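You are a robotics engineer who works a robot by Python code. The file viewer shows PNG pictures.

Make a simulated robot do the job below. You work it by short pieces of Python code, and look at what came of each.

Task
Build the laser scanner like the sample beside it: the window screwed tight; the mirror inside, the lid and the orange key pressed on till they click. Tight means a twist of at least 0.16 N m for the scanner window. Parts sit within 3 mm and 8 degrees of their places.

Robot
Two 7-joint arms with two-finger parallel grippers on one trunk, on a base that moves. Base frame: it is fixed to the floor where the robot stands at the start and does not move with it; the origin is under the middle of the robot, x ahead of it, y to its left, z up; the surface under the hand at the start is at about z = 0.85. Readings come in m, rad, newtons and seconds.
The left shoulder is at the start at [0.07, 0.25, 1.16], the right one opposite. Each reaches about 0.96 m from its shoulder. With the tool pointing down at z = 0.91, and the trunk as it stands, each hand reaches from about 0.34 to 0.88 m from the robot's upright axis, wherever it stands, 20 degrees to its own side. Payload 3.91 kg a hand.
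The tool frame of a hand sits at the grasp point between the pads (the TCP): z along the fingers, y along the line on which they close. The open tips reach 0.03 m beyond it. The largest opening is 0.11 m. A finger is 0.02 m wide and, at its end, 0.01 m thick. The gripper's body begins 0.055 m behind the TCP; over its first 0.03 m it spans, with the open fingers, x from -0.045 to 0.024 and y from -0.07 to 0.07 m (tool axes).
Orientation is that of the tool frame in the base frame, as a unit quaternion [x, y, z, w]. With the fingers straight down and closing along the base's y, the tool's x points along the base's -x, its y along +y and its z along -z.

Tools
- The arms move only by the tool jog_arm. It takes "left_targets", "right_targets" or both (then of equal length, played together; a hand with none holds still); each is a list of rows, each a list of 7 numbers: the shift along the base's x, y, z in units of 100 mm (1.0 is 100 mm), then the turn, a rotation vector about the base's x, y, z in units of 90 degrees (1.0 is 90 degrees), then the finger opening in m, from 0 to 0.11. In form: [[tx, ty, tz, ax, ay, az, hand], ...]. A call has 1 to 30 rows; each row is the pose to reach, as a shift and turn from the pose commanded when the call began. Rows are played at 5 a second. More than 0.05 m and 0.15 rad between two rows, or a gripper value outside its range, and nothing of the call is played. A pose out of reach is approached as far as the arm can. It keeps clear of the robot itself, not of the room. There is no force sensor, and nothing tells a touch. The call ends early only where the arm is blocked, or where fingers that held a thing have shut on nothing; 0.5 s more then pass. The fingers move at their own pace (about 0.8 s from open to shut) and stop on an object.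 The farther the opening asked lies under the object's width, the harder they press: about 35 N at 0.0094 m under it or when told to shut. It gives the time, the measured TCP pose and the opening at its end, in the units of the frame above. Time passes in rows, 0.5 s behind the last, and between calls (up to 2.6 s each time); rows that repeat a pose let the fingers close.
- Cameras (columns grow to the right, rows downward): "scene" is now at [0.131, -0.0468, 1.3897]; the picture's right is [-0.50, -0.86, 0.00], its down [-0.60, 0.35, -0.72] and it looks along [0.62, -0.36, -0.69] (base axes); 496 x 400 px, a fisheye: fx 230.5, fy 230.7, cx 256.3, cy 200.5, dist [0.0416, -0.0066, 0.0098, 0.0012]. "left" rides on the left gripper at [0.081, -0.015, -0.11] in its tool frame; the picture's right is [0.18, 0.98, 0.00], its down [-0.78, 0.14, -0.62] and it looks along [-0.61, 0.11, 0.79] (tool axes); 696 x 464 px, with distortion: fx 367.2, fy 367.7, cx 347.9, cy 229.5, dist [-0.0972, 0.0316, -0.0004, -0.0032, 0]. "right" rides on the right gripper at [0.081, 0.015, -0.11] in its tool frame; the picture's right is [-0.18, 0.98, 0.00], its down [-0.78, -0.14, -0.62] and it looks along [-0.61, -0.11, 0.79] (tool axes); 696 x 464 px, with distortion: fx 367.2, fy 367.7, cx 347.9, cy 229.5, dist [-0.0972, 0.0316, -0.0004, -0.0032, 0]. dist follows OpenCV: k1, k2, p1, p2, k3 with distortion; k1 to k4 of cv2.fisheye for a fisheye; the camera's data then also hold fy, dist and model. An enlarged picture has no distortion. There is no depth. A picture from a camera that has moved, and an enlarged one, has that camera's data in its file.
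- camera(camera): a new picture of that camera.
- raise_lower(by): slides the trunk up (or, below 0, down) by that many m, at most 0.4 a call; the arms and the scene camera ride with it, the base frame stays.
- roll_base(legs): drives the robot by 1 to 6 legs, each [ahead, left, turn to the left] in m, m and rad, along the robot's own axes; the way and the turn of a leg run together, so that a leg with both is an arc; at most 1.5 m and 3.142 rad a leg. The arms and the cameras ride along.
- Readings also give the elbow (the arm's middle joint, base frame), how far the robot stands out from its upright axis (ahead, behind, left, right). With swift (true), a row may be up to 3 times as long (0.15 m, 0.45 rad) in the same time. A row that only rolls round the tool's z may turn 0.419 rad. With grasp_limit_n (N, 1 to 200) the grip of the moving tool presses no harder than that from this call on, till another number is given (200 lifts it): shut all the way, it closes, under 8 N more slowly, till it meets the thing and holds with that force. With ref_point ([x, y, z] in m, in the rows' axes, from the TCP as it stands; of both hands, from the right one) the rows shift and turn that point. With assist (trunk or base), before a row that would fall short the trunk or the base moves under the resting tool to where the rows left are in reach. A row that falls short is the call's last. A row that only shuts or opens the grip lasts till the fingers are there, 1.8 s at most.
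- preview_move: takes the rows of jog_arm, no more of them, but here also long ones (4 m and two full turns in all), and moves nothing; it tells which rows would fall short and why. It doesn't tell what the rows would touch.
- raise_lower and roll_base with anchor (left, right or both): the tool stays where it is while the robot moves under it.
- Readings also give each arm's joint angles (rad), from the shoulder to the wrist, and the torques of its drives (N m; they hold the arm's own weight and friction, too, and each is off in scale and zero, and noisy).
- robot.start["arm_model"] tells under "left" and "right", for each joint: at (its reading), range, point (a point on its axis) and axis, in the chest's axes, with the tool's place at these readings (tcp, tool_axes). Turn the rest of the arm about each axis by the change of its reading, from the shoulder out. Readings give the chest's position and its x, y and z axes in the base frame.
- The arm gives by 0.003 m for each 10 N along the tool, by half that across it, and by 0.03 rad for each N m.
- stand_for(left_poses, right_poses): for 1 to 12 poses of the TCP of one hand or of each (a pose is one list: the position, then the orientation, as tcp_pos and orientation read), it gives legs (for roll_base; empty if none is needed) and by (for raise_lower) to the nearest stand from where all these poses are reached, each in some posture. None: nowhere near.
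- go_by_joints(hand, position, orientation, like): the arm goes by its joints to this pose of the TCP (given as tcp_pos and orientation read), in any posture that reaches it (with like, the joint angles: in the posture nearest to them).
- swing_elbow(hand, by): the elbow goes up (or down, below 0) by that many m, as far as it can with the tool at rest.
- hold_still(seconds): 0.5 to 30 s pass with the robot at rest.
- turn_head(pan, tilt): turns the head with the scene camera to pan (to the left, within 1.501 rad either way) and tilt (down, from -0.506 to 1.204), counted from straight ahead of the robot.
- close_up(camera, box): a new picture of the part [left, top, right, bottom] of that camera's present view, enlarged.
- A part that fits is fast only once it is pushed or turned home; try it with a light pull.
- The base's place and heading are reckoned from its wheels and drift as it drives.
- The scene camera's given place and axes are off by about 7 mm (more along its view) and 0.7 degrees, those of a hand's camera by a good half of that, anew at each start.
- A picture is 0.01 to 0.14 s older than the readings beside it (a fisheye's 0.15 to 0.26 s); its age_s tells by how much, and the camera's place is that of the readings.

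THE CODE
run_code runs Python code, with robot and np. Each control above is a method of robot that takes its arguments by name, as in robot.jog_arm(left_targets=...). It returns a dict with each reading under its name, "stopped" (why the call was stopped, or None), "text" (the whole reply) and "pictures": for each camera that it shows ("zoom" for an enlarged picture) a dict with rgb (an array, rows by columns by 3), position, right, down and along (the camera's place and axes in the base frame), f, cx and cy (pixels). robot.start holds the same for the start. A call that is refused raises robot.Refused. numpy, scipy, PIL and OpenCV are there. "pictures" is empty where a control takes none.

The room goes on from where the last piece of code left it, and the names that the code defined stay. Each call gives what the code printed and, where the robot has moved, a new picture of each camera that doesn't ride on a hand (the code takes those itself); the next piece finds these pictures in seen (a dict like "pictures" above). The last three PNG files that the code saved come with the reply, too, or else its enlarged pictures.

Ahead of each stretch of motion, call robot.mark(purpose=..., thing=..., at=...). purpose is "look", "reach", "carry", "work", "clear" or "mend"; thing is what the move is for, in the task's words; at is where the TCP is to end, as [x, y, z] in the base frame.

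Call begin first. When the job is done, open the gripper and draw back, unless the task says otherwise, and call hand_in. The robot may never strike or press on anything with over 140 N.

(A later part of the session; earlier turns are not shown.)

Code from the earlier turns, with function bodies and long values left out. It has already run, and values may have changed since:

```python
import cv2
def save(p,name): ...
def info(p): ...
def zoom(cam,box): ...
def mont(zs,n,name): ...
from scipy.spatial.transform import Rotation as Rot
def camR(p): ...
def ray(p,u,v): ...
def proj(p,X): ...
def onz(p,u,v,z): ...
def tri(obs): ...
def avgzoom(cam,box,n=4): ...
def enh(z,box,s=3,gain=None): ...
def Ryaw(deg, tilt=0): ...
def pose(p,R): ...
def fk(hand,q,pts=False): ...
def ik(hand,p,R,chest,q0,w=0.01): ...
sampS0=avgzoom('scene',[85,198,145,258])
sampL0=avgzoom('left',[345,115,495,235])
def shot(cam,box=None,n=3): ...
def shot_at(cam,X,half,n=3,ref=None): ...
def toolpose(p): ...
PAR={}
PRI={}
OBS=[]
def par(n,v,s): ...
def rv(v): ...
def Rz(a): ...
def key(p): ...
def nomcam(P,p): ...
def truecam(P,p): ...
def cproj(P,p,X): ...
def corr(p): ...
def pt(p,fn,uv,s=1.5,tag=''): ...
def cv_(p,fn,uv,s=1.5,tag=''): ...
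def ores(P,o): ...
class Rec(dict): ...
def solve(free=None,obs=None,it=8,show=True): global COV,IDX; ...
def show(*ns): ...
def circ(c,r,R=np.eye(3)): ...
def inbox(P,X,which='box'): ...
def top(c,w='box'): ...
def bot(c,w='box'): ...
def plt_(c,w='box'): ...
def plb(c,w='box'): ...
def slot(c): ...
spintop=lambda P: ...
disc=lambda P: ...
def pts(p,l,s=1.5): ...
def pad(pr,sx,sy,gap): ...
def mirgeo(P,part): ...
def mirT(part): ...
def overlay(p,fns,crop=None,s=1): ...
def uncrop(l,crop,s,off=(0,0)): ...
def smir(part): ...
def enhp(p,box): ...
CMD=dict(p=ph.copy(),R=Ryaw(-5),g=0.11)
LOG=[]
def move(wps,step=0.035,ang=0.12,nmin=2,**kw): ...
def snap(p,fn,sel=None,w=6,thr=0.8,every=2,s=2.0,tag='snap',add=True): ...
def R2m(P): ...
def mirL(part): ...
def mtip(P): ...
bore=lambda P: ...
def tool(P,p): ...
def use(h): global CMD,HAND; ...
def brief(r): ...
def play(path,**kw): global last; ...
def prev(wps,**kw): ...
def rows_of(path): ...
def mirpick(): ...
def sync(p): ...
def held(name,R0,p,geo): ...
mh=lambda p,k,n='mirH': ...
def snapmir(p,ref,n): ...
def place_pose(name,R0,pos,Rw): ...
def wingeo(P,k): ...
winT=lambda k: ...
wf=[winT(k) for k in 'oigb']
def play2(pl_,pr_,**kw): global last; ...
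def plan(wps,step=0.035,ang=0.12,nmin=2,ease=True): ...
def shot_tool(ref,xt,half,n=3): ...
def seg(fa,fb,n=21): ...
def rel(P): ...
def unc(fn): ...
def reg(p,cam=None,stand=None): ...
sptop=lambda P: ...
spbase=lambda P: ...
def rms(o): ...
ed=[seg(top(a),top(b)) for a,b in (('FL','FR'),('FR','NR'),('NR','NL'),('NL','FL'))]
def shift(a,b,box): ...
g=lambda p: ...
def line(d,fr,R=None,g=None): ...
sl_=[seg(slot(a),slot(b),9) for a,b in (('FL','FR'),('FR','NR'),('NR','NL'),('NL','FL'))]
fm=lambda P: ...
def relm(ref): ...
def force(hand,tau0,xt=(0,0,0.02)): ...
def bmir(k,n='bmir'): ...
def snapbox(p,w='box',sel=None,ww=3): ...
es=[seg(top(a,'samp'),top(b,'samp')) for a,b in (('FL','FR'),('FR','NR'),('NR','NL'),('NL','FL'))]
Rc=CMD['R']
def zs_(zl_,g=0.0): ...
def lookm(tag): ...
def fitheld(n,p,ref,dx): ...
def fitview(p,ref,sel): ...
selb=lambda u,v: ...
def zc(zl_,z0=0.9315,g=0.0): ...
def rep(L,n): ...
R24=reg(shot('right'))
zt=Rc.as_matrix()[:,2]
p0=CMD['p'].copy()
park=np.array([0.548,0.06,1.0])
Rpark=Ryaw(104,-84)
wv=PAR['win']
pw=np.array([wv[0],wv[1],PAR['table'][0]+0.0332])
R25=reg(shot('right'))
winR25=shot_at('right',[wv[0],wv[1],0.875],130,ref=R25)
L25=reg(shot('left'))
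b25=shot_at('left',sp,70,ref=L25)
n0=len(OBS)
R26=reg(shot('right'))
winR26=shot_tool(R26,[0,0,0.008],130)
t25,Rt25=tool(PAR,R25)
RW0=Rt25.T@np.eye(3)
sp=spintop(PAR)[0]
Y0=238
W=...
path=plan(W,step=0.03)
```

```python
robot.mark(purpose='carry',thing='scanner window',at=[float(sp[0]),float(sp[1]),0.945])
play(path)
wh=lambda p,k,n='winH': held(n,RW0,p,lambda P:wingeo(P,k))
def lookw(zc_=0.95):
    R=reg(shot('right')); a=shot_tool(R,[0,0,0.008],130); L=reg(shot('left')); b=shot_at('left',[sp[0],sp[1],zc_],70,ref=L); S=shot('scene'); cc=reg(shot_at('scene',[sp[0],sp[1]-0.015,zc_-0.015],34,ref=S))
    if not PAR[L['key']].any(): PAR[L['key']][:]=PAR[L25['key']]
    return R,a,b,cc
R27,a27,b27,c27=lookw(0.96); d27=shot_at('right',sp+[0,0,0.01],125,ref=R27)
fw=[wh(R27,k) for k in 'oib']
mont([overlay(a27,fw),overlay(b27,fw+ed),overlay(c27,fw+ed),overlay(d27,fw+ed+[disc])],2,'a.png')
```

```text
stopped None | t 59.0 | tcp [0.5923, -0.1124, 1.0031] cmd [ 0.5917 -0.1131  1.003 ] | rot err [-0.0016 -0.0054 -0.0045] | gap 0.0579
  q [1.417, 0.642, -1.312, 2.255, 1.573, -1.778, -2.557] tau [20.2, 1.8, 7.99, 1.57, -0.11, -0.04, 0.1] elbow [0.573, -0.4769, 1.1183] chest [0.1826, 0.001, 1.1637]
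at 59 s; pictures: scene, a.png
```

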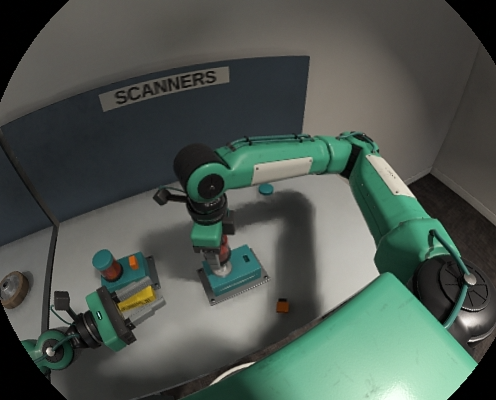

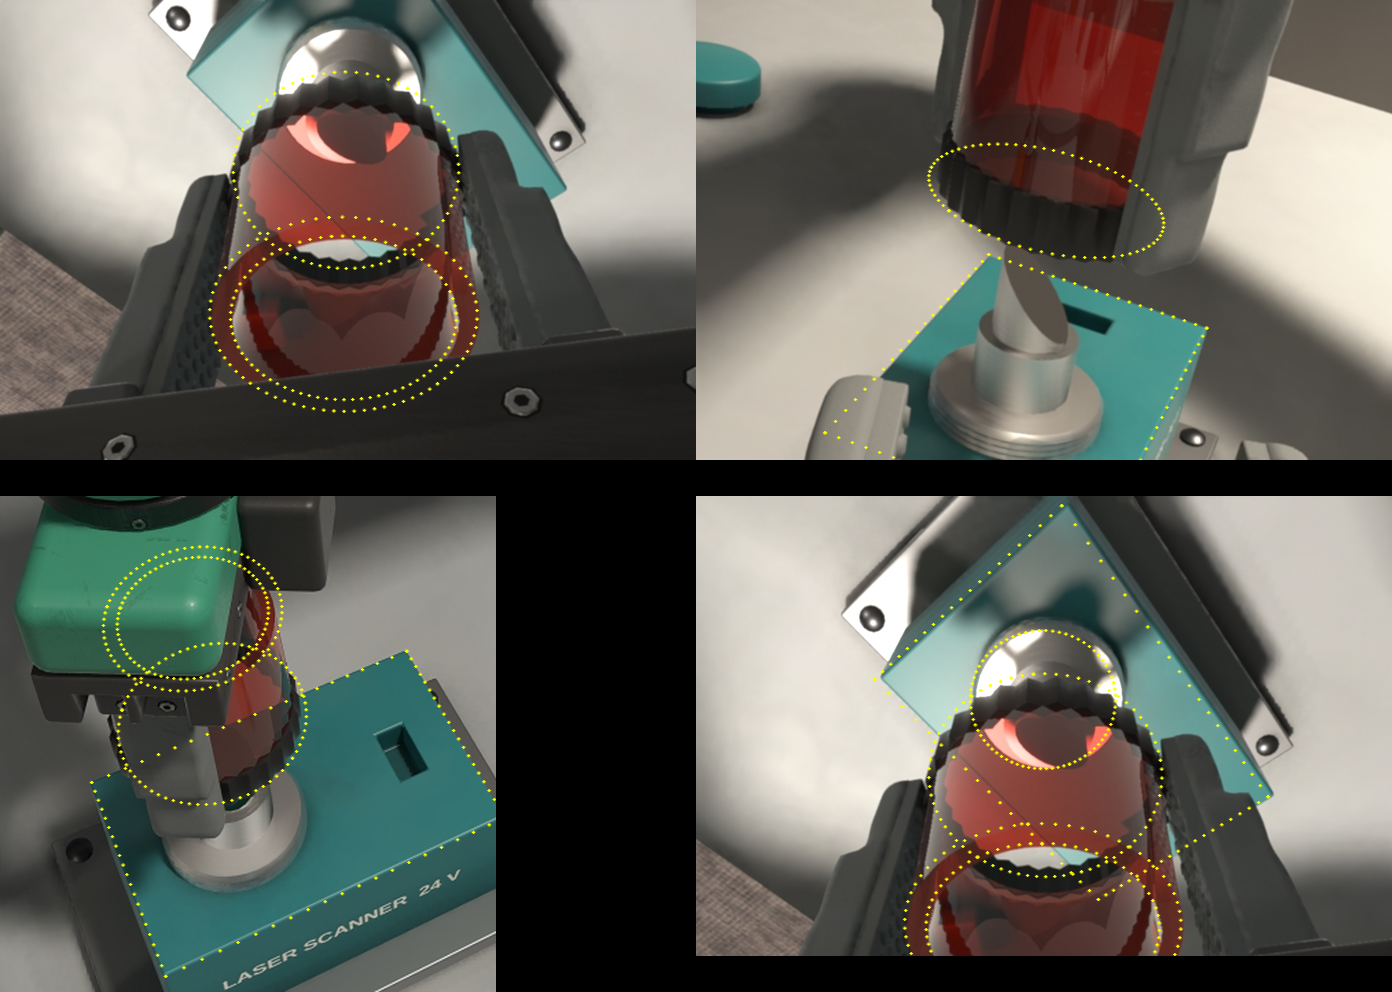

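```python
n0=len(OBS)
for ww in (10,3):
    del OBS[n0:]
    print(len(snap(a27,wh(R27,'o'),lambda u,v:v<250 or 300<v<350,w=min(ww,6),every=1)),len(snap(a27,wh(R27,'i'),lambda u,v:v<245,w=min(ww,6),every=1)),
      [len(snap(d27,e,lambda u,v:(v<235 and not 235<u<455) or v<150 or (u>530 and v<295),w=ww,every=1,thr=2,s=3)) for e in ed[:1]+ed[2:3]],
      len(snap(d27,disc,lambda u,v:145<v<195,w=ww,every=1,thr=3)),
      [len(snap(b27,e,lambda u,v:u>385 or (u<290 and v<365),w=3,every=1,thr=1.5)) for e in ed])
    pts(d27,[(top('FL'),(1068-696,503-496)),(top('NL'),(882-696,678-496)),(top('FR'),(1274-696,795-496))],2)
    solve(show=False)
par('ringr',0.029,0.001)
ringb=lambda p,n='winH': held(n,RW0,p,lambda P:circ([0,0,0],P['ringr'][0]))
print(len(snap(b27,ringb(R27),lambda u,v:v>185+0.1*(u-235) and u<420,w=5,every=1,thr=2)))
solve(); show('winH','ringr',R27['key'],b27['key'])
def relw(ref,n='winH'): return lambda P: held(n,RW0,ref,lambda P:[0,0,0])(P)[0]-inbox(P,[0,P['spin'][0],0])[0]
print(unc(relw(R27))); axw=lambda ref,n='winH': tool(PAR,ref)[1]@rv(PAR[n][3:])@RW0[:,2]; print(axw(R27),tool(PAR,R27))
fw=[wh(R27,k) for k in 'oi']+[ringb(R27)]
mont([overlay(a27,fw),overlay(b27,fw+ed),overlay(c27,fw+ed),overlay(d27,fw+ed+[disc])],2,'a.png')
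```

```text
30 10 [18, 3] 20 [12, 11, 12, 0]
29 9 [18, 3] 19 [13, 11, 12, 0]
15
  res (173, 392) n_right_0.3524_-0.5425_1.3250 2.4
winH [ 0.0002 -0.      0.0325  0.0027  0.0019  0.    ] +- [0.0006 0.0003 0.0006 0.006  0.0078 0.001 ]
ringr [0.0291] +- [0.0006]
n_right_0.6484_-0.0522_1.1135 [-0.0014  0.001  -0.0001  0.0004  0.0003 -0.0008] +- [0.0008 0.0009 0.0008 0.0028 0.0027 0.0025]
n_left_0.5385_0.1651_1.0923 [ 0.0008 -0.0013  0.0006 -0.0005  0.0003 -0.0002] +- [0.001  0.0013 0.0011 0.0025 0.0026 0.0025]
(array([0.    , 0.0016, 0.0634]), array([0.0005, 0.0006, 0.0006]))
[-0.013  -0.0019  0.9999] (array([ 0.5915, -0.1117,  1.0032]), array([[ 0.5352,  0.8447,  0.0048],
       [ 0.8447, -0.5352, -0.0015],
       [ 0.0013,  0.0049, -1.    ]]))
at 59 s; pictures: a.png
```

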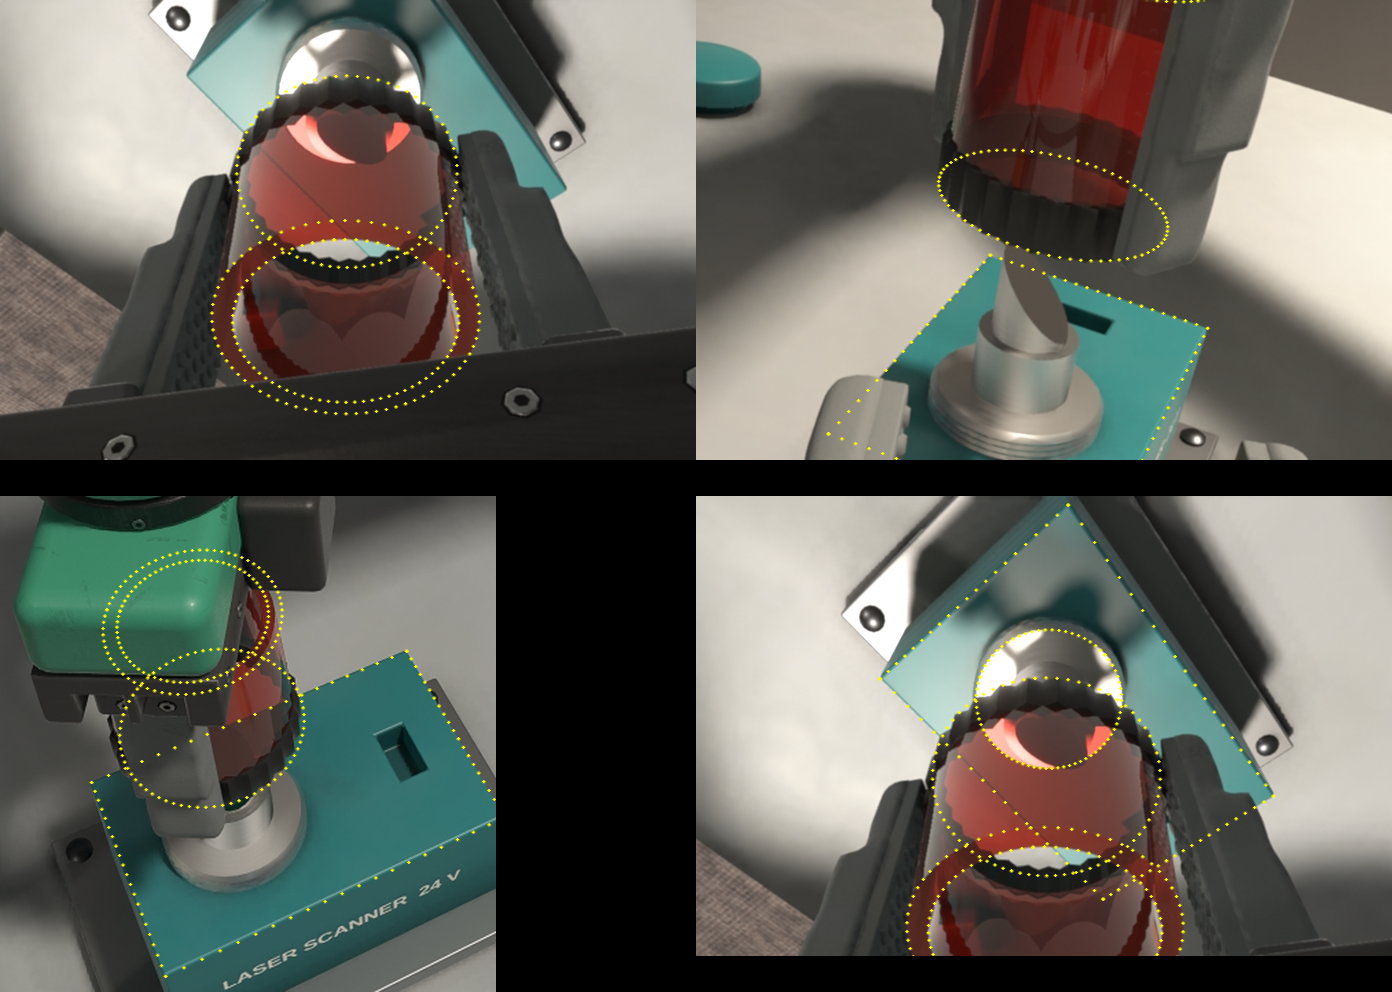

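```python
sync(R27); CMD['R']=Rot.from_rotvec([-0.0015,-0.004,-0.004])*CMD['R']; r_=relw(R27)(PAR)
play(line(-r_+[0,0,0.012],[0.15,0.45,0.75,0.93,0.99,1],R=Ryaw(Y0)))
R28,a28,b28,c28=lookw(0.94); PAR[R28['key']][:]=PAR[R27['key']]
fw=[wh(R28,k) for k in 'oi']+[ringb(R28)]
mont([overlay(a28,fw+ed),overlay(b28,fw+ed),overlay(c28,fw+ed),b28],2,'a.png')
```

```text
sync [-0.0002  0.0013  0.0002]
stopped None | t 60.3 | tcp [0.5917, -0.1134, 0.95] cmd [ 0.5915 -0.1133  0.9518] | rot err [-0.0025 -0.0037  0.0027] | gap 0.0579
  q [1.33, 0.658, -1.382, 2.255, 1.442, -1.723, -2.59] tau [21.72, 2.07, 7.78, 3.12, -0.17, -0.02, 0.26] elbow [0.5666, -0.481, 1.0893] chest [0.1826, 0.001, 1.1637]
at 60 s; pictures: scene, a.png
```

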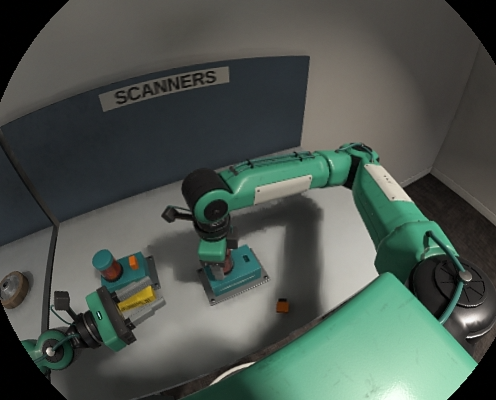

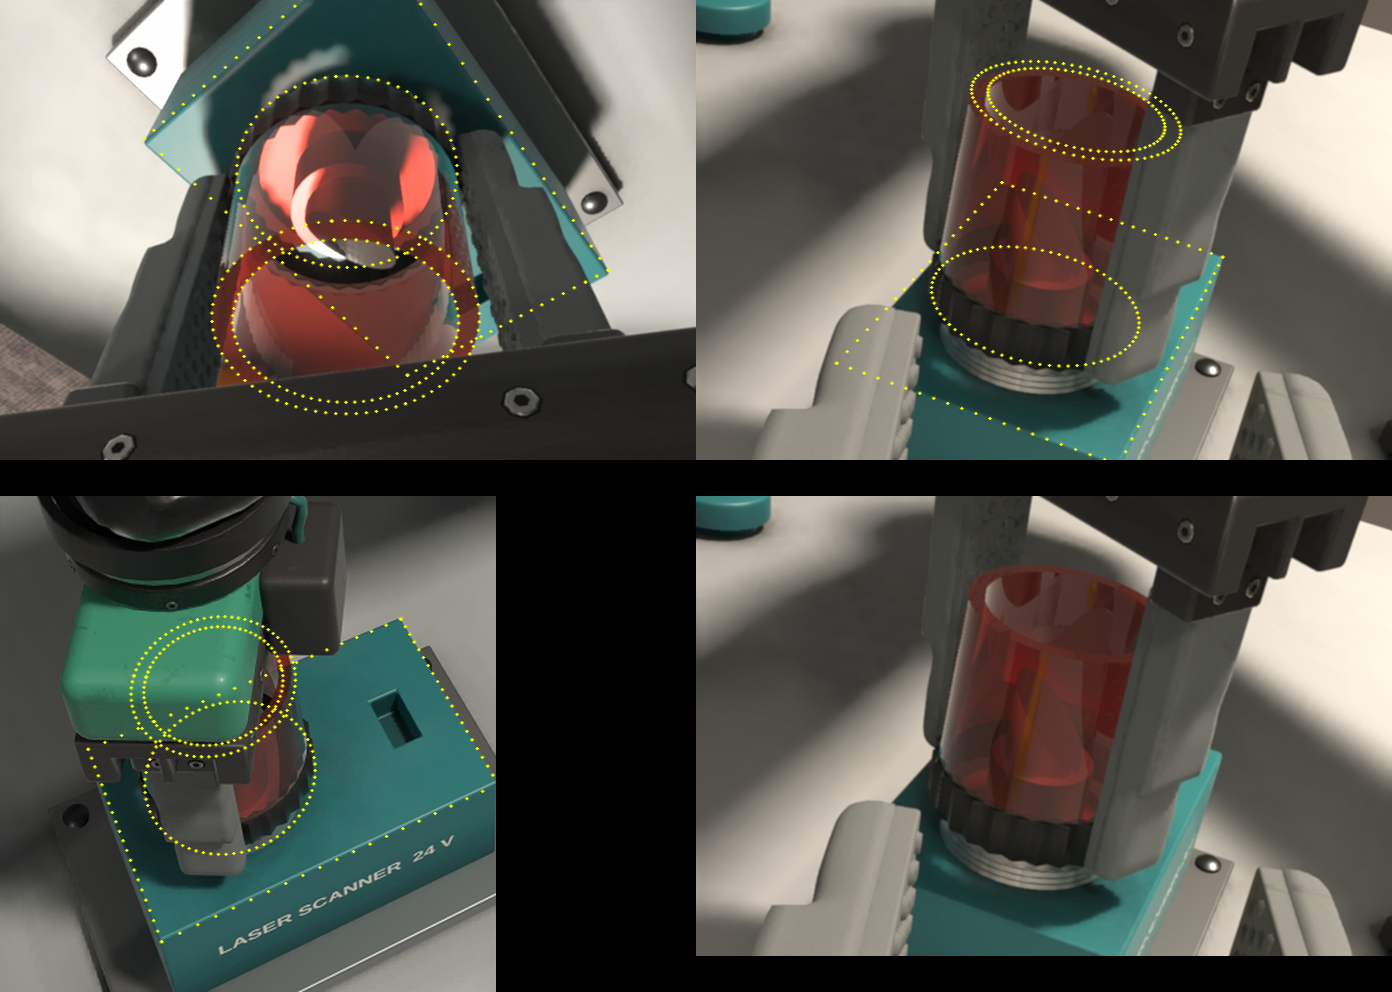

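```python
n0=len(OBS)
cv_(b28,wh(R28,'o'),np.array([(968,596),(985,575),(1030,566),(1090,574),(1140,594),(985,625),(1040,651),(1100,662)])-[696,496],1.5)
solve(show=False); del OBS[n0:]
print(len(snap(b28,wh(R28,'o'),lambda u,v:u<440,w=3,every=1)),len(snap(b28,ringb(R28),lambda u,v:v>295+0.1*(u-235) and u<385,w=4,every=1,thr=1.5)),
  [len(snap(b28,e,lambda u,v:(u>500 and v>262) or v>395 or (195<u<225 and v<300),w=3,every=1,thr=1.5)) for e in ed],
  [len(snap(a28,e,lambda u,v:(u<205 and v<172) or (u>555 and v<295) or (u>410 and v<125),w=4,every=1,thr=2,s=3)) for e in ed],
  [len(snap(c28,e,lambda u,v:u>305 or v>390,w=3,every=1,thr=1.5)) for e in ed],len(snap(c28,ringb(R28),lambda u,v:u>255 and v>265,w=4,every=1)))
solve(); show('winH','windim','ringr',R28['key'])
print(unc(relw(R28)),axw(R28),tool(PAR,R28))
fw=[wh(R28,k) for k in 'oi']+[ringb(R28)]
mont([overlay(a28,fw+ed+[disc]),overlay(b28,fw+ed+[disc])],2,'a.png')
```

```text
50 20 [2, 0, 9, 4] [3, 2, 1, 3] [5, 20, 17, 6] 6
  res (173, 392) n_right_0.3524_-0.5425_1.3250 2.4
winH [-0.     -0.0001  0.0325  0.0044 -0.0007  0.    ] +- [0.0004 0.0003 0.0006 0.0044 0.0049 0.001 ]
windim [0.0261 0.0554 0.0221 0.0298 0.009 ] +- [0.0001 0.0004 0.0001 0.0003 0.006 ]
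ringr [0.0293] +- [0.0003]
n_right_0.6477_-0.0533_1.0620 [-0.0005  0.0009 -0.0015  0.0009  0.0009  0.0001] +- [0.0007 0.0008 0.0008 0.0026 0.0027 0.0028]
(array([-0.    , -0.0008,  0.011 ]), array([0.0003, 0.0005, 0.0005])) [-0.0061  0.0017  1.    ] (array([ 0.5919, -0.1137,  0.9507]), array([[ 0.5266,  0.8501,  0.0008],
       [ 0.8501, -0.5266, -0.0039],
       [-0.0029,  0.0027, -1.    ]]))
at 60 s; pictures: a.png
```

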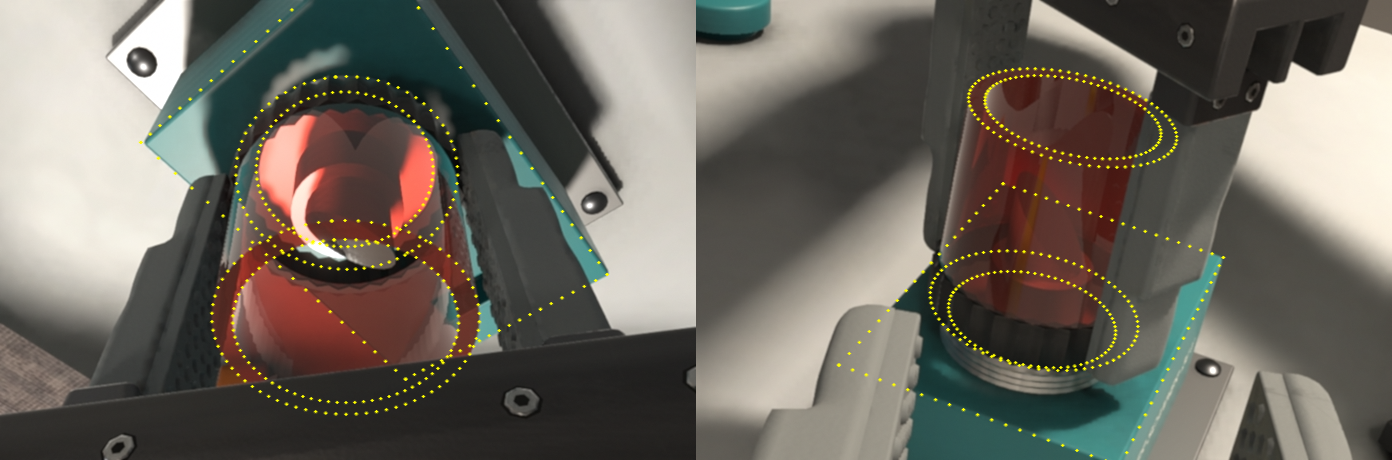

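```python
sync(R28); r_=relw(R28)(PAR); zbox=CMD['p'][2]-r_[2]; print('tcp z with ring on box',zbox)
tauR=np.mean([l[2]['right_joint torques'] for l in LOG[-2:]],0)
play(line([0,0.0007,-0.0085],[0.3,0.65,0.92,1])); print(force('right',tauR))
cnt=[0]
def measw(z0,ex=lambda u,v:True,img=True):
    """window pose on the box, from the parked left camera"""
    cnt[0]+=1; n='bw%d'%cnt[0]; par(n,[0,0,z0,0,0,0],[.0005,.0005,.005,.02,.02,.001])
    R,a,b,cc=lookw(0.94); PAR[b['key']][:]=PAR[b28['key']]
    # the left camera has not moved: carry over its fitted pose
    b.update({k:b28[k] for k in ('position','right','down','along')}); reg(b)
    fo=lambda P: inbox(P,wingeo(P,'o')@rv(P[n][3:]).T+[0,P['spin'][0],0]+P[n][:3]); fb=lambda P: inbox(P,circ([0,0,0],P['ringr'][0])@rv(P[n][3:]).T+[0,P['spin'][0],0]+P[n][:3])
    sh=shift(b28,b,[480,335,560,400])-[b['cx']-b28['cx'],b['cy']-b28['cy']]; b['cx']+=sh[0]; b['cy']+=sh[1]
    n0=len(OBS)
    for ww in (8,3):
        del OBS[n0:]
        cy_=cproj(PAR,b,fb(PAR)).mean(0)
        k1=len(snap(b,fo,lambda u,v:ex(u,v) and (ww==3 or v<cproj(PAR,b,fo(PAR))[:,1].mean()-15),w=ww,every=1,thr=1.2)); k2=len(snap(b,fb,lambda u,v:ex(u,v) and v>cy_[1]+0.15*(u-cy_[0]),w=ww,every=1,thr=1.5))
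        solve(free=[n],obs=OBS[n0:],show=False)
    del OBS[n0:]
    print('window',k1,k2,'shift',sh,PAR[n][:3]*1000,PAR[n][3:5])
    if img: mont([a,overlay(b,[fo,fb]+ed)],2,'a.png')
    return R,a,b,cc
R29,a29,b29,c29=measw(0.003,lambda u,v:u<385 or (v<130 and u<440))
```

```text
sync [ 0.0004 -0.0005 -0.0011]
tcp z with ring on box 0.9397552009792564
stopped None | t 61.4 | tcp [0.5924, -0.1139, 0.9459] cmd [ 0.5919 -0.113   0.9422] | rot err [-0.0008 -0.0027  0.0027] | gap 0.0579
  q [1.323, 0.66, -1.388, 2.251, 1.431, -1.717, -2.595] tau [15.58, 1.53, 3.73, 2.47, -0.16, 0.31, 0.08] elbow [0.5677, -0.48, 1.0854] chest [0.1816, 0.0007, 1.1639]
(array([  0.0942,   1.6478, -14.4532]), array([-5.38 , -0.405, -4.155,  0.125, -0.02 ,  0.34 , -0.1  ]))
Traceback (most recent call last):
  File "code67", line 24, in <module>
    R29,a29,b29,c29=measw(0.003,lambda u,v:u<385 or (v<130 and u<440))
                    ~~~~~^^^^^^^^^^^^^^^^^^^^^^^^^^^^^^^^^^^^^^^^^^^^^
  File "code67", line 9, in measw
    R,a,b,cc=lookw(0.94); PAR[b['key']][:]=PAR[b28['key']]
                              ~^^^^^^^
KeyError: 'key'
at 61 s; pictures: scene, 444_zoom.png, 445_zoom.png, 446_zoom.png
```

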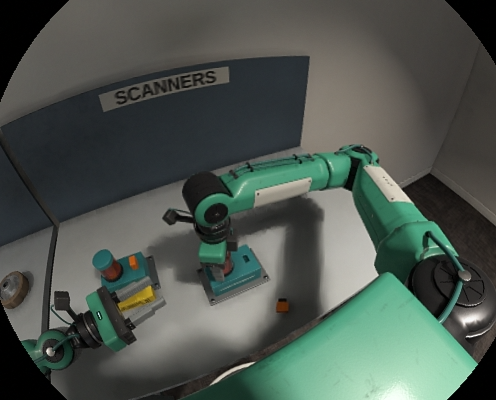

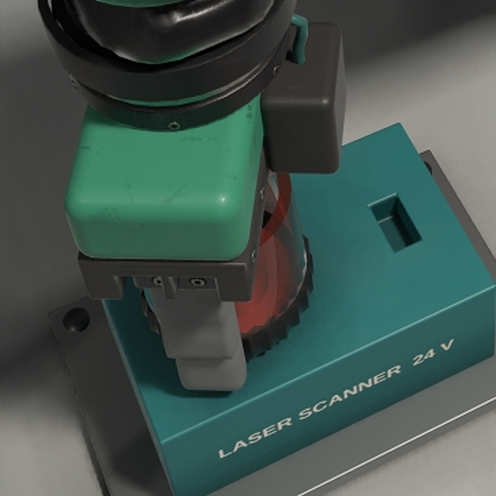

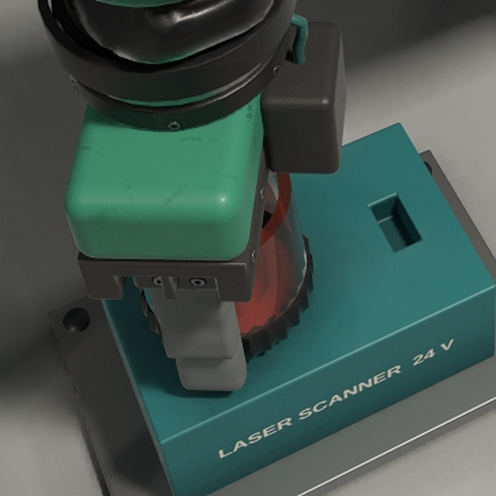

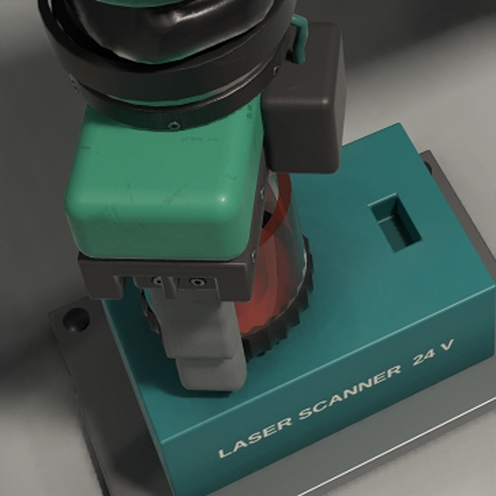

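```python
def measw(z0,ex=lambda u,v:True,img=True):
    cnt[0]+=1; n='bw%d'%cnt[0]; par(n,[0,0,z0,0,0,0],[.0005,.0005,.005,.02,.02,.001])
    R,a,b,cc=lookw(0.94)
    b.update({k:b28[k] for k in ('position','right','down','along')}); reg(b)
    fo=lambda P: inbox(P,wingeo(P,'o')@rv(P[n][3:]).T+[0,P['spin'][0],0]+P[n][:3]); fb=lambda P: inbox(P,circ([0,0,0],P['ringr'][0])@rv(P[n][3:]).T+[0,P['spin'][0],0]+P[n][:3])
    sh=shift(b28,b,[485,340,550,400])-[b['cx']-b28['cx'],b['cy']-b28['cy']]; b['cx']+=sh[0]; b['cy']+=sh[1]
    n0=len(OBS)
    for ww in (8,3):
        del OBS[n0:]
        cy_=cproj(PAR,b,fb(PAR)).mean(0); ct=cproj(PAR,b,fo(PAR)).mean(0)
        k1=len(snap(b,fo,lambda u,v:ex(u,v) and (ww==3 or v<ct[1]+0.2*(u-ct[0])),w=ww,every=1,thr=1.2)); k2=len(snap(b,fb,lambda u,v:ex(u,v) and v>cy_[1]+0.15*(u-cy_[0]),w=ww,every=1,thr=1.5))
        solve(free=[n],obs=OBS[n0:],show=False)
    del OBS[n0:]
    print('window',k1,k2,'shift',sh,PAR[n][:3]*1000,PAR[n][3:5])
    if img: mont([a,overlay(b,[fo,fb]+ed)],2,'a.png')
    return R,a,b,cc
R29,a29,b29,c29=measw(0.006,lambda u,v:u<385 or (v<130 and u<440)); print(shift(a28,a29,[250,65,450,130]))
# the sample's window and lid
par('swin',0.0,0.004); par('liddim',[0.0275,0.012,0.004],.005); par('slid',0.068,0.01)
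def sw(k): return lambda P: inbox(P,(circ([0,0,0],P['ringr'][0]) if k=='b' else circ([0,0,P['slid'][0]-P['swin'][0]-(0.001 if k=='t' else P['liddim'][1])],P['liddim'][0]))+[0,P['spin'][0],P['swin'][0]],'samp')
sampS2=shot('scene',[84,240,134,290]); 
mont([overlay(sampS0,[sw(k) for k in 'btl'],[50,70,310,290],2.5),overlay(sampL0,[sw(k) for k in 'btl']),overlay(sampS2,[sw(k) for k in 'btl']+es)],2,'b.png')
```

```text
window 34 14 shift [-0.9258 -0.3586] [0.4006 1.0984 7.2432] [-0.0338 -0.0193]
[-0.5645 -0.6319]
at 61 s; pictures: a.png, b.png
```

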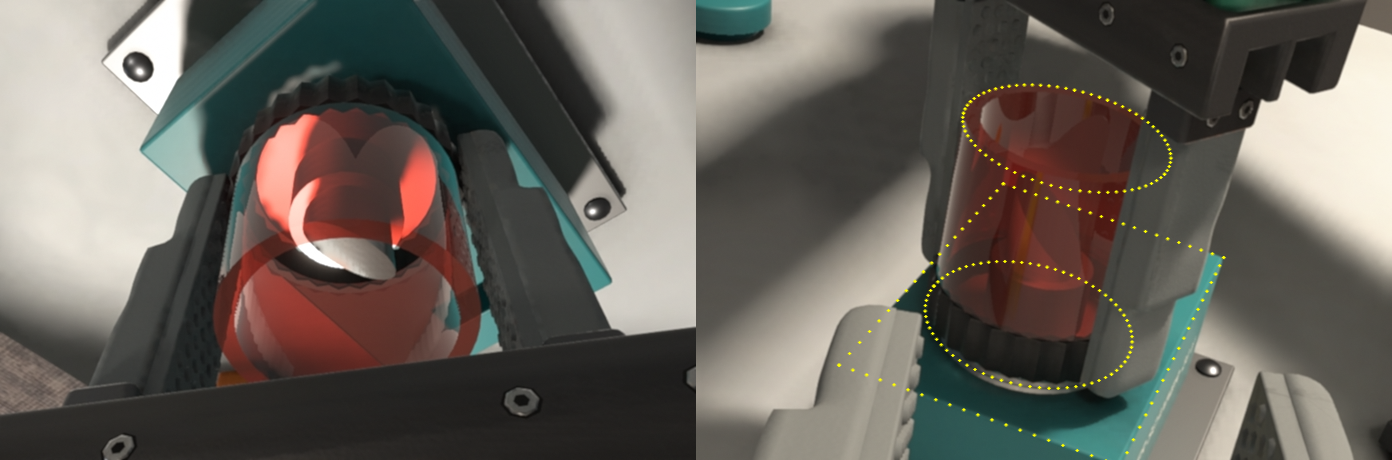

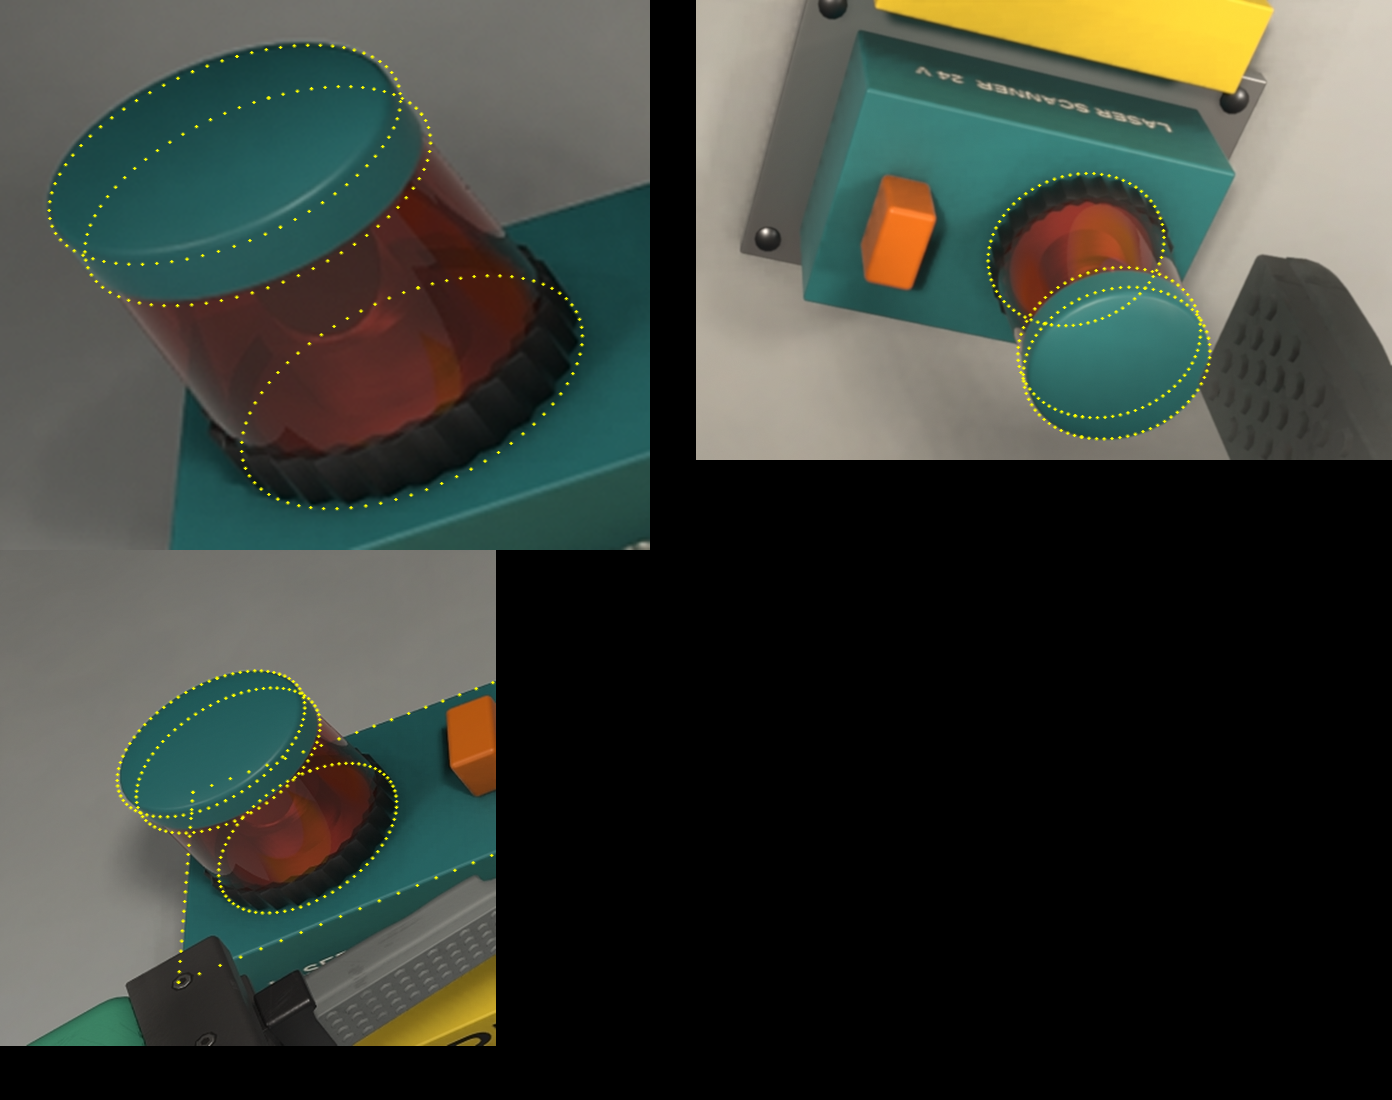

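```python
par('wH29',PAR['winH'],[.0005,.0003,.0008,.02,.02,.001]); PAR[R29['key']][:]=PAR[R28['key']]
n0=len(OBS)
for ww in (7,3):
    del OBS[n0:]
    print(len(snap(b29,wh(R29,'o','wH29'),lambda u,v:u<440 and (ww==3 or v<110),w=ww,every=1)),len(snap(b29,ringb(R29,'wH29'),lambda u,v:v>315+0.1*(u-235) and u<380,w=ww,every=1,thr=1.5)),
      [len(snap(a29,e,lambda u,v:(u<205 and v<172) or (u>555 and v<295) or (u>410 and v<125),w=ww,every=1,thr=2,s=3)) for e in ed],
      len(snap(a29,wh(R29,'o','wH29'),lambda u,v:v<350,w=4,every=1)),len(snap(a29,ringb(R29,'wH29'),lambda u,v:v<120,w=3,every=1)),
      [len(snap(c29,e,lambda u,v:u>305 or v>390,w=ww,every=1,thr=1.5)) for e in ed],len(snap(c29,wh(R29,'o','wH29'),lambda u,v:u>268 and v>178,w=4,every=1)))
    solve(free=['wH29',R29['key'],c29['key']],obs=OBS[n0:],show=False)
del OBS[n0:]
show('wH29'); print(unc(relw(R29,'wH29')),axw(R29,'wH29'),tool(PAR,R29)[0])
fw=[wh(R29,k,'wH29') for k in 'oi']+[ringb(R29,'wH29')]
e29=shot_at('left',[sp[0],sp[1]+0.01,0.915],30)
mont([overlay(a29,fw+ed+[disc]),overlay(b29,fw+ed+[disc]),e29,overlay(c29,fw+ed)],2,'a.png')
```

```text
21 16 [11, 2, 1, 3] 34 15 [4, 19, 17, 0] 5
32 18 [11, 2, 1, 5] 39 17 [4, 20, 14, 5] 2
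wH29 [ 0.0001 -0.0003  0.0323  0.0144 -0.0044  0.    ] +- [0.0002 0.0002 0.0003 0.0032 0.0026 0.001 ]
(array([-0.0004, -0.0009,  0.0065]), array([0.0002, 0.0003, 0.0002])) [ 0.0056 -0.0023  1.    ] [ 0.5916 -0.114   0.9461]
at 61 s; pictures: a.png
```

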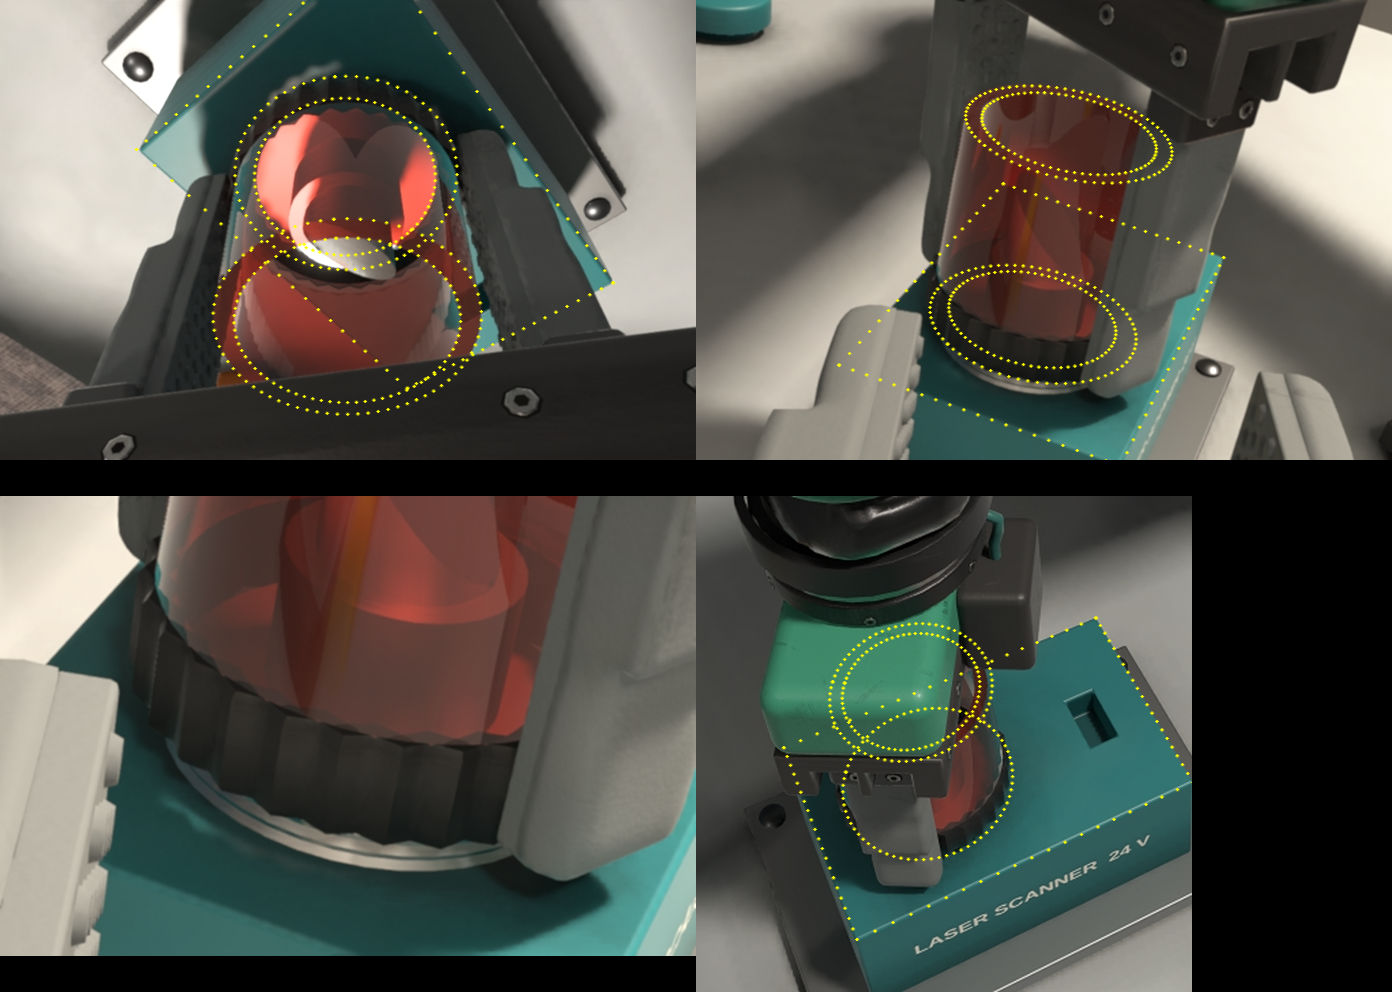

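```python
robot.mark(purpose='work',thing='scanner window',at=[float(CMD['p'][0]),float(CMD['p'][1]),0.9402])
xyw=CMD['p'][:2].copy(); YAW=Y0
def turn(dy,z1,z0=None,step=8.2,g=0.0,**kw):
    global YAW
    n=int(np.ceil(abs(dy)/step)); za=CMD['p'][2] if z0 is None else z0
    path=[(np.r_[xyw,za+(z1-za)*i/n],Ryaw(YAW+dy*i/n),g) for i in range(1,n+1)]
    play(path,**kw); YAW+=dy; print('yaw',YAW,force('right',tauR))
turn(-98,0.9430,0.9438)
R30,a30,b30,c30=measw(0.005,lambda u,v:True); print(shift(a29,a30,[250,65,450,115]))
```

```text
stopped None | t 64.3 | tcp [0.5922, -0.1131, 0.9464] cmd [ 0.5919 -0.113   0.943 ] | rot err [-0.     -0.      0.0021] | gap 0.0579
  q [1.264, 0.648, -1.316, 2.251, 1.417, -1.773, -0.892] tau [17.37, 1.43, 5.52, 2.74, -0.05, 0.1, 0.16] elbow [0.5632, -0.4761, 1.0669] chest [0.1814, 0.0004, 1.1603]
yaw 140 (array([-0.5133,  0.7372, -8.4326]), array([-3.59 , -0.505, -2.365,  0.395,  0.09 ,  0.13 , -0.02 ]))
window 25 17 shift [-0.6672  0.1752] [0.0899 0.6416 6.4592] [-0.0607 -0.024 ]
[0.6669 1.4307]
at 64 s; pictures: scene, a.png
```

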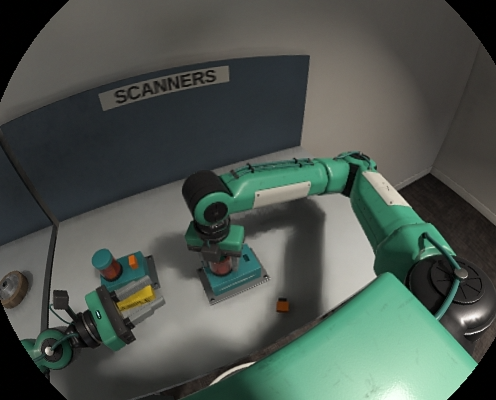

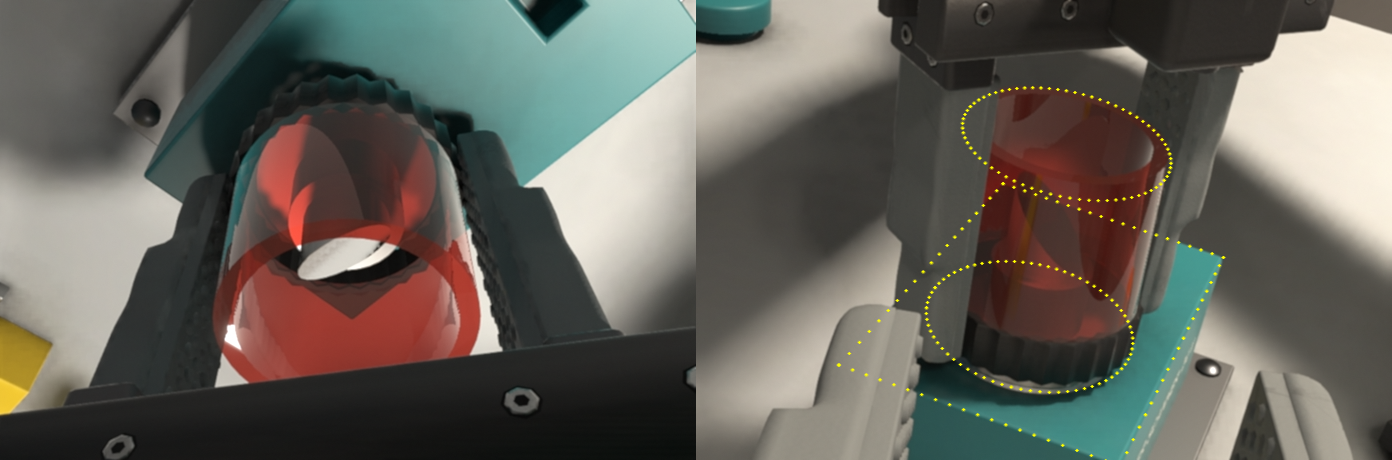

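```python
def ringshot():
    e=shot_at('left',[sp[0],sp[1]+0.01,0.915],30)
    M=np.float32([[1,0,e29['cx']-e['cx']],[0,1,e29['cy']-e['cy']]]); e['rgb']=cv2.warpAffine(e['rgb'],M,e['rgb'].shape[1::-1]); return e
def toolfit(R,a,sel=lambda u,v:not(205<u<490 and v>55) and not(u<230 and v>165) and not(u<625 and u>455 and v>120+ (u-495)*0.9) and v<320):
    PAR[R['key']][:]=PAR[R29['key']]; n0=len(OBS)
    for ww in (8,3):
        del OBS[n0:]; k=[len(snap(a,e,sel,w=ww,every=1,thr=2.5,s=3)) for e in ed+sl_]
        solve(free=[R['key']],obs=OBS[n0:],show=False)
    del OBS[n0:]; print(k,'tool',tool(PAR,R)[0],'window',relw(R,'wH29')(PAR)*1000)
e30=ringshot(); toolfit(R30,a30)
mont([e29,e30,overlay(a30,ed+sl_)],2,'a.png')
```

```text
[4, 0, 7, 0, 0, 0, 8, 5] tool [ 0.5926 -0.1133  0.9478] window [ 0.9851 -0.0711  8.2104]
at 64 s; pictures: a.png
```

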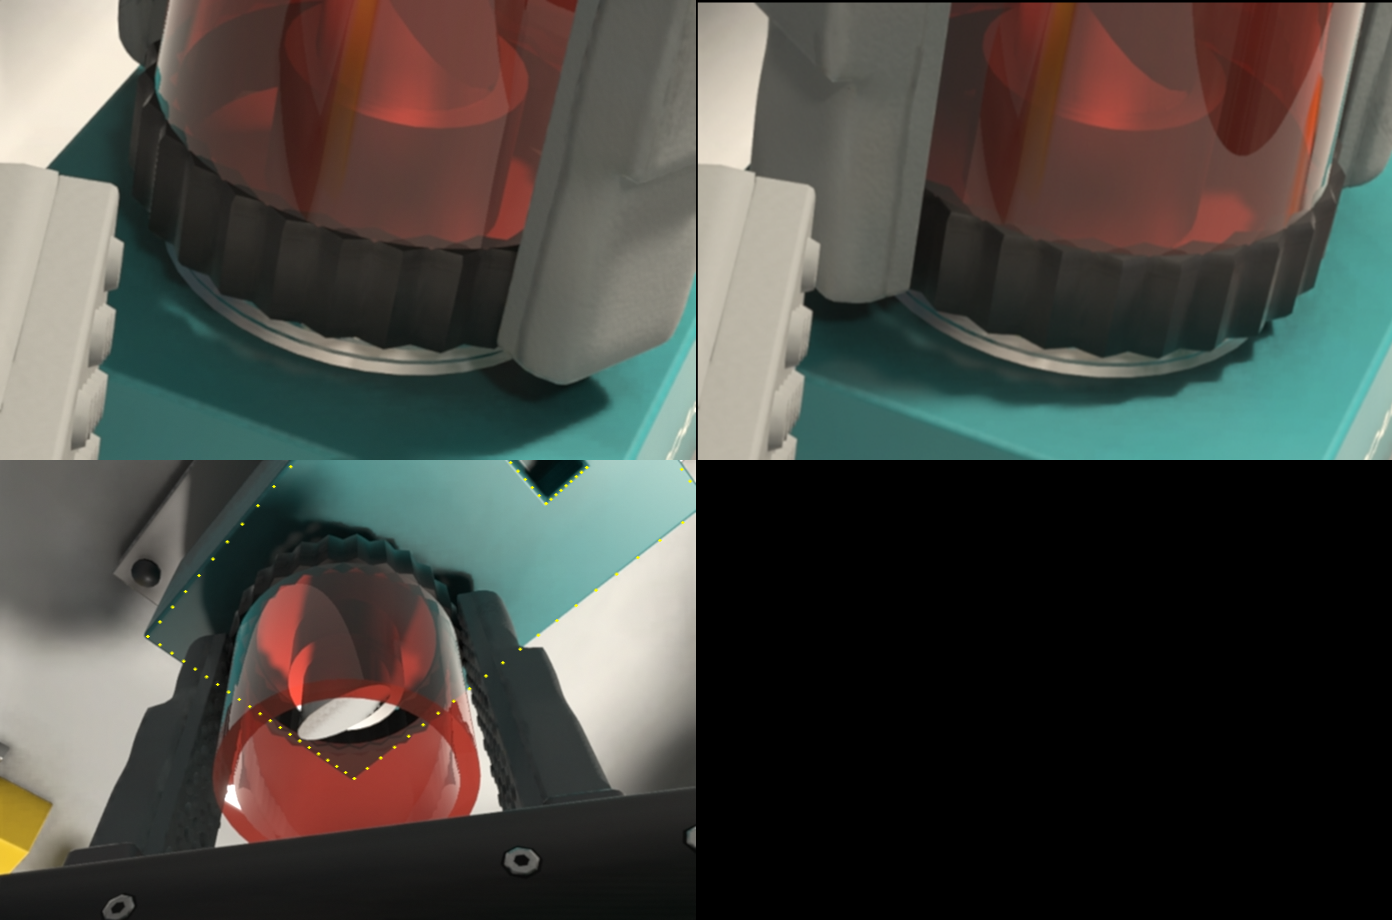

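```python
n=14; print(robot.preview_move(right_targets=rows_of([(CMD['p'],Ryaw(YAW-210*i/n),0.0) for i in range(1,n+1)]))['text'])
try: turn(-210,CMD['p'][2],step=15)
except robot.Refused as ex:
    print(ex); turn(-210,0.9422)
R31,a31,b31,c31=lookw(0.94); e31=ringshot()
mont([e30,e31,a31,b31],2,'a.png')
```

```text
every row is in reach
stopped None | t 67.5 | tcp [0.5926, -0.1133, 0.9453] cmd [ 0.5919 -0.113   0.943 ] | rot err [0.0011 0.0016 0.0008] | gap 0.0579
  q [1.272, 0.653, -1.332, 2.251, 1.417, -1.758, 2.773] tau [18.27, 1.16, 6.21, 3.24, 0.03, -0.05, 0.13] elbow [0.5593, -0.4776, 1.0673] chest [0.1816, 0.0004, 1.1605]
yaw -70 (array([-0.9915,  0.1113, -5.511 ]), array([-2.69 , -0.775, -1.675,  0.895,  0.17 , -0.02 , -0.05 ]))
at 67 s; pictures: scene, a.png
```

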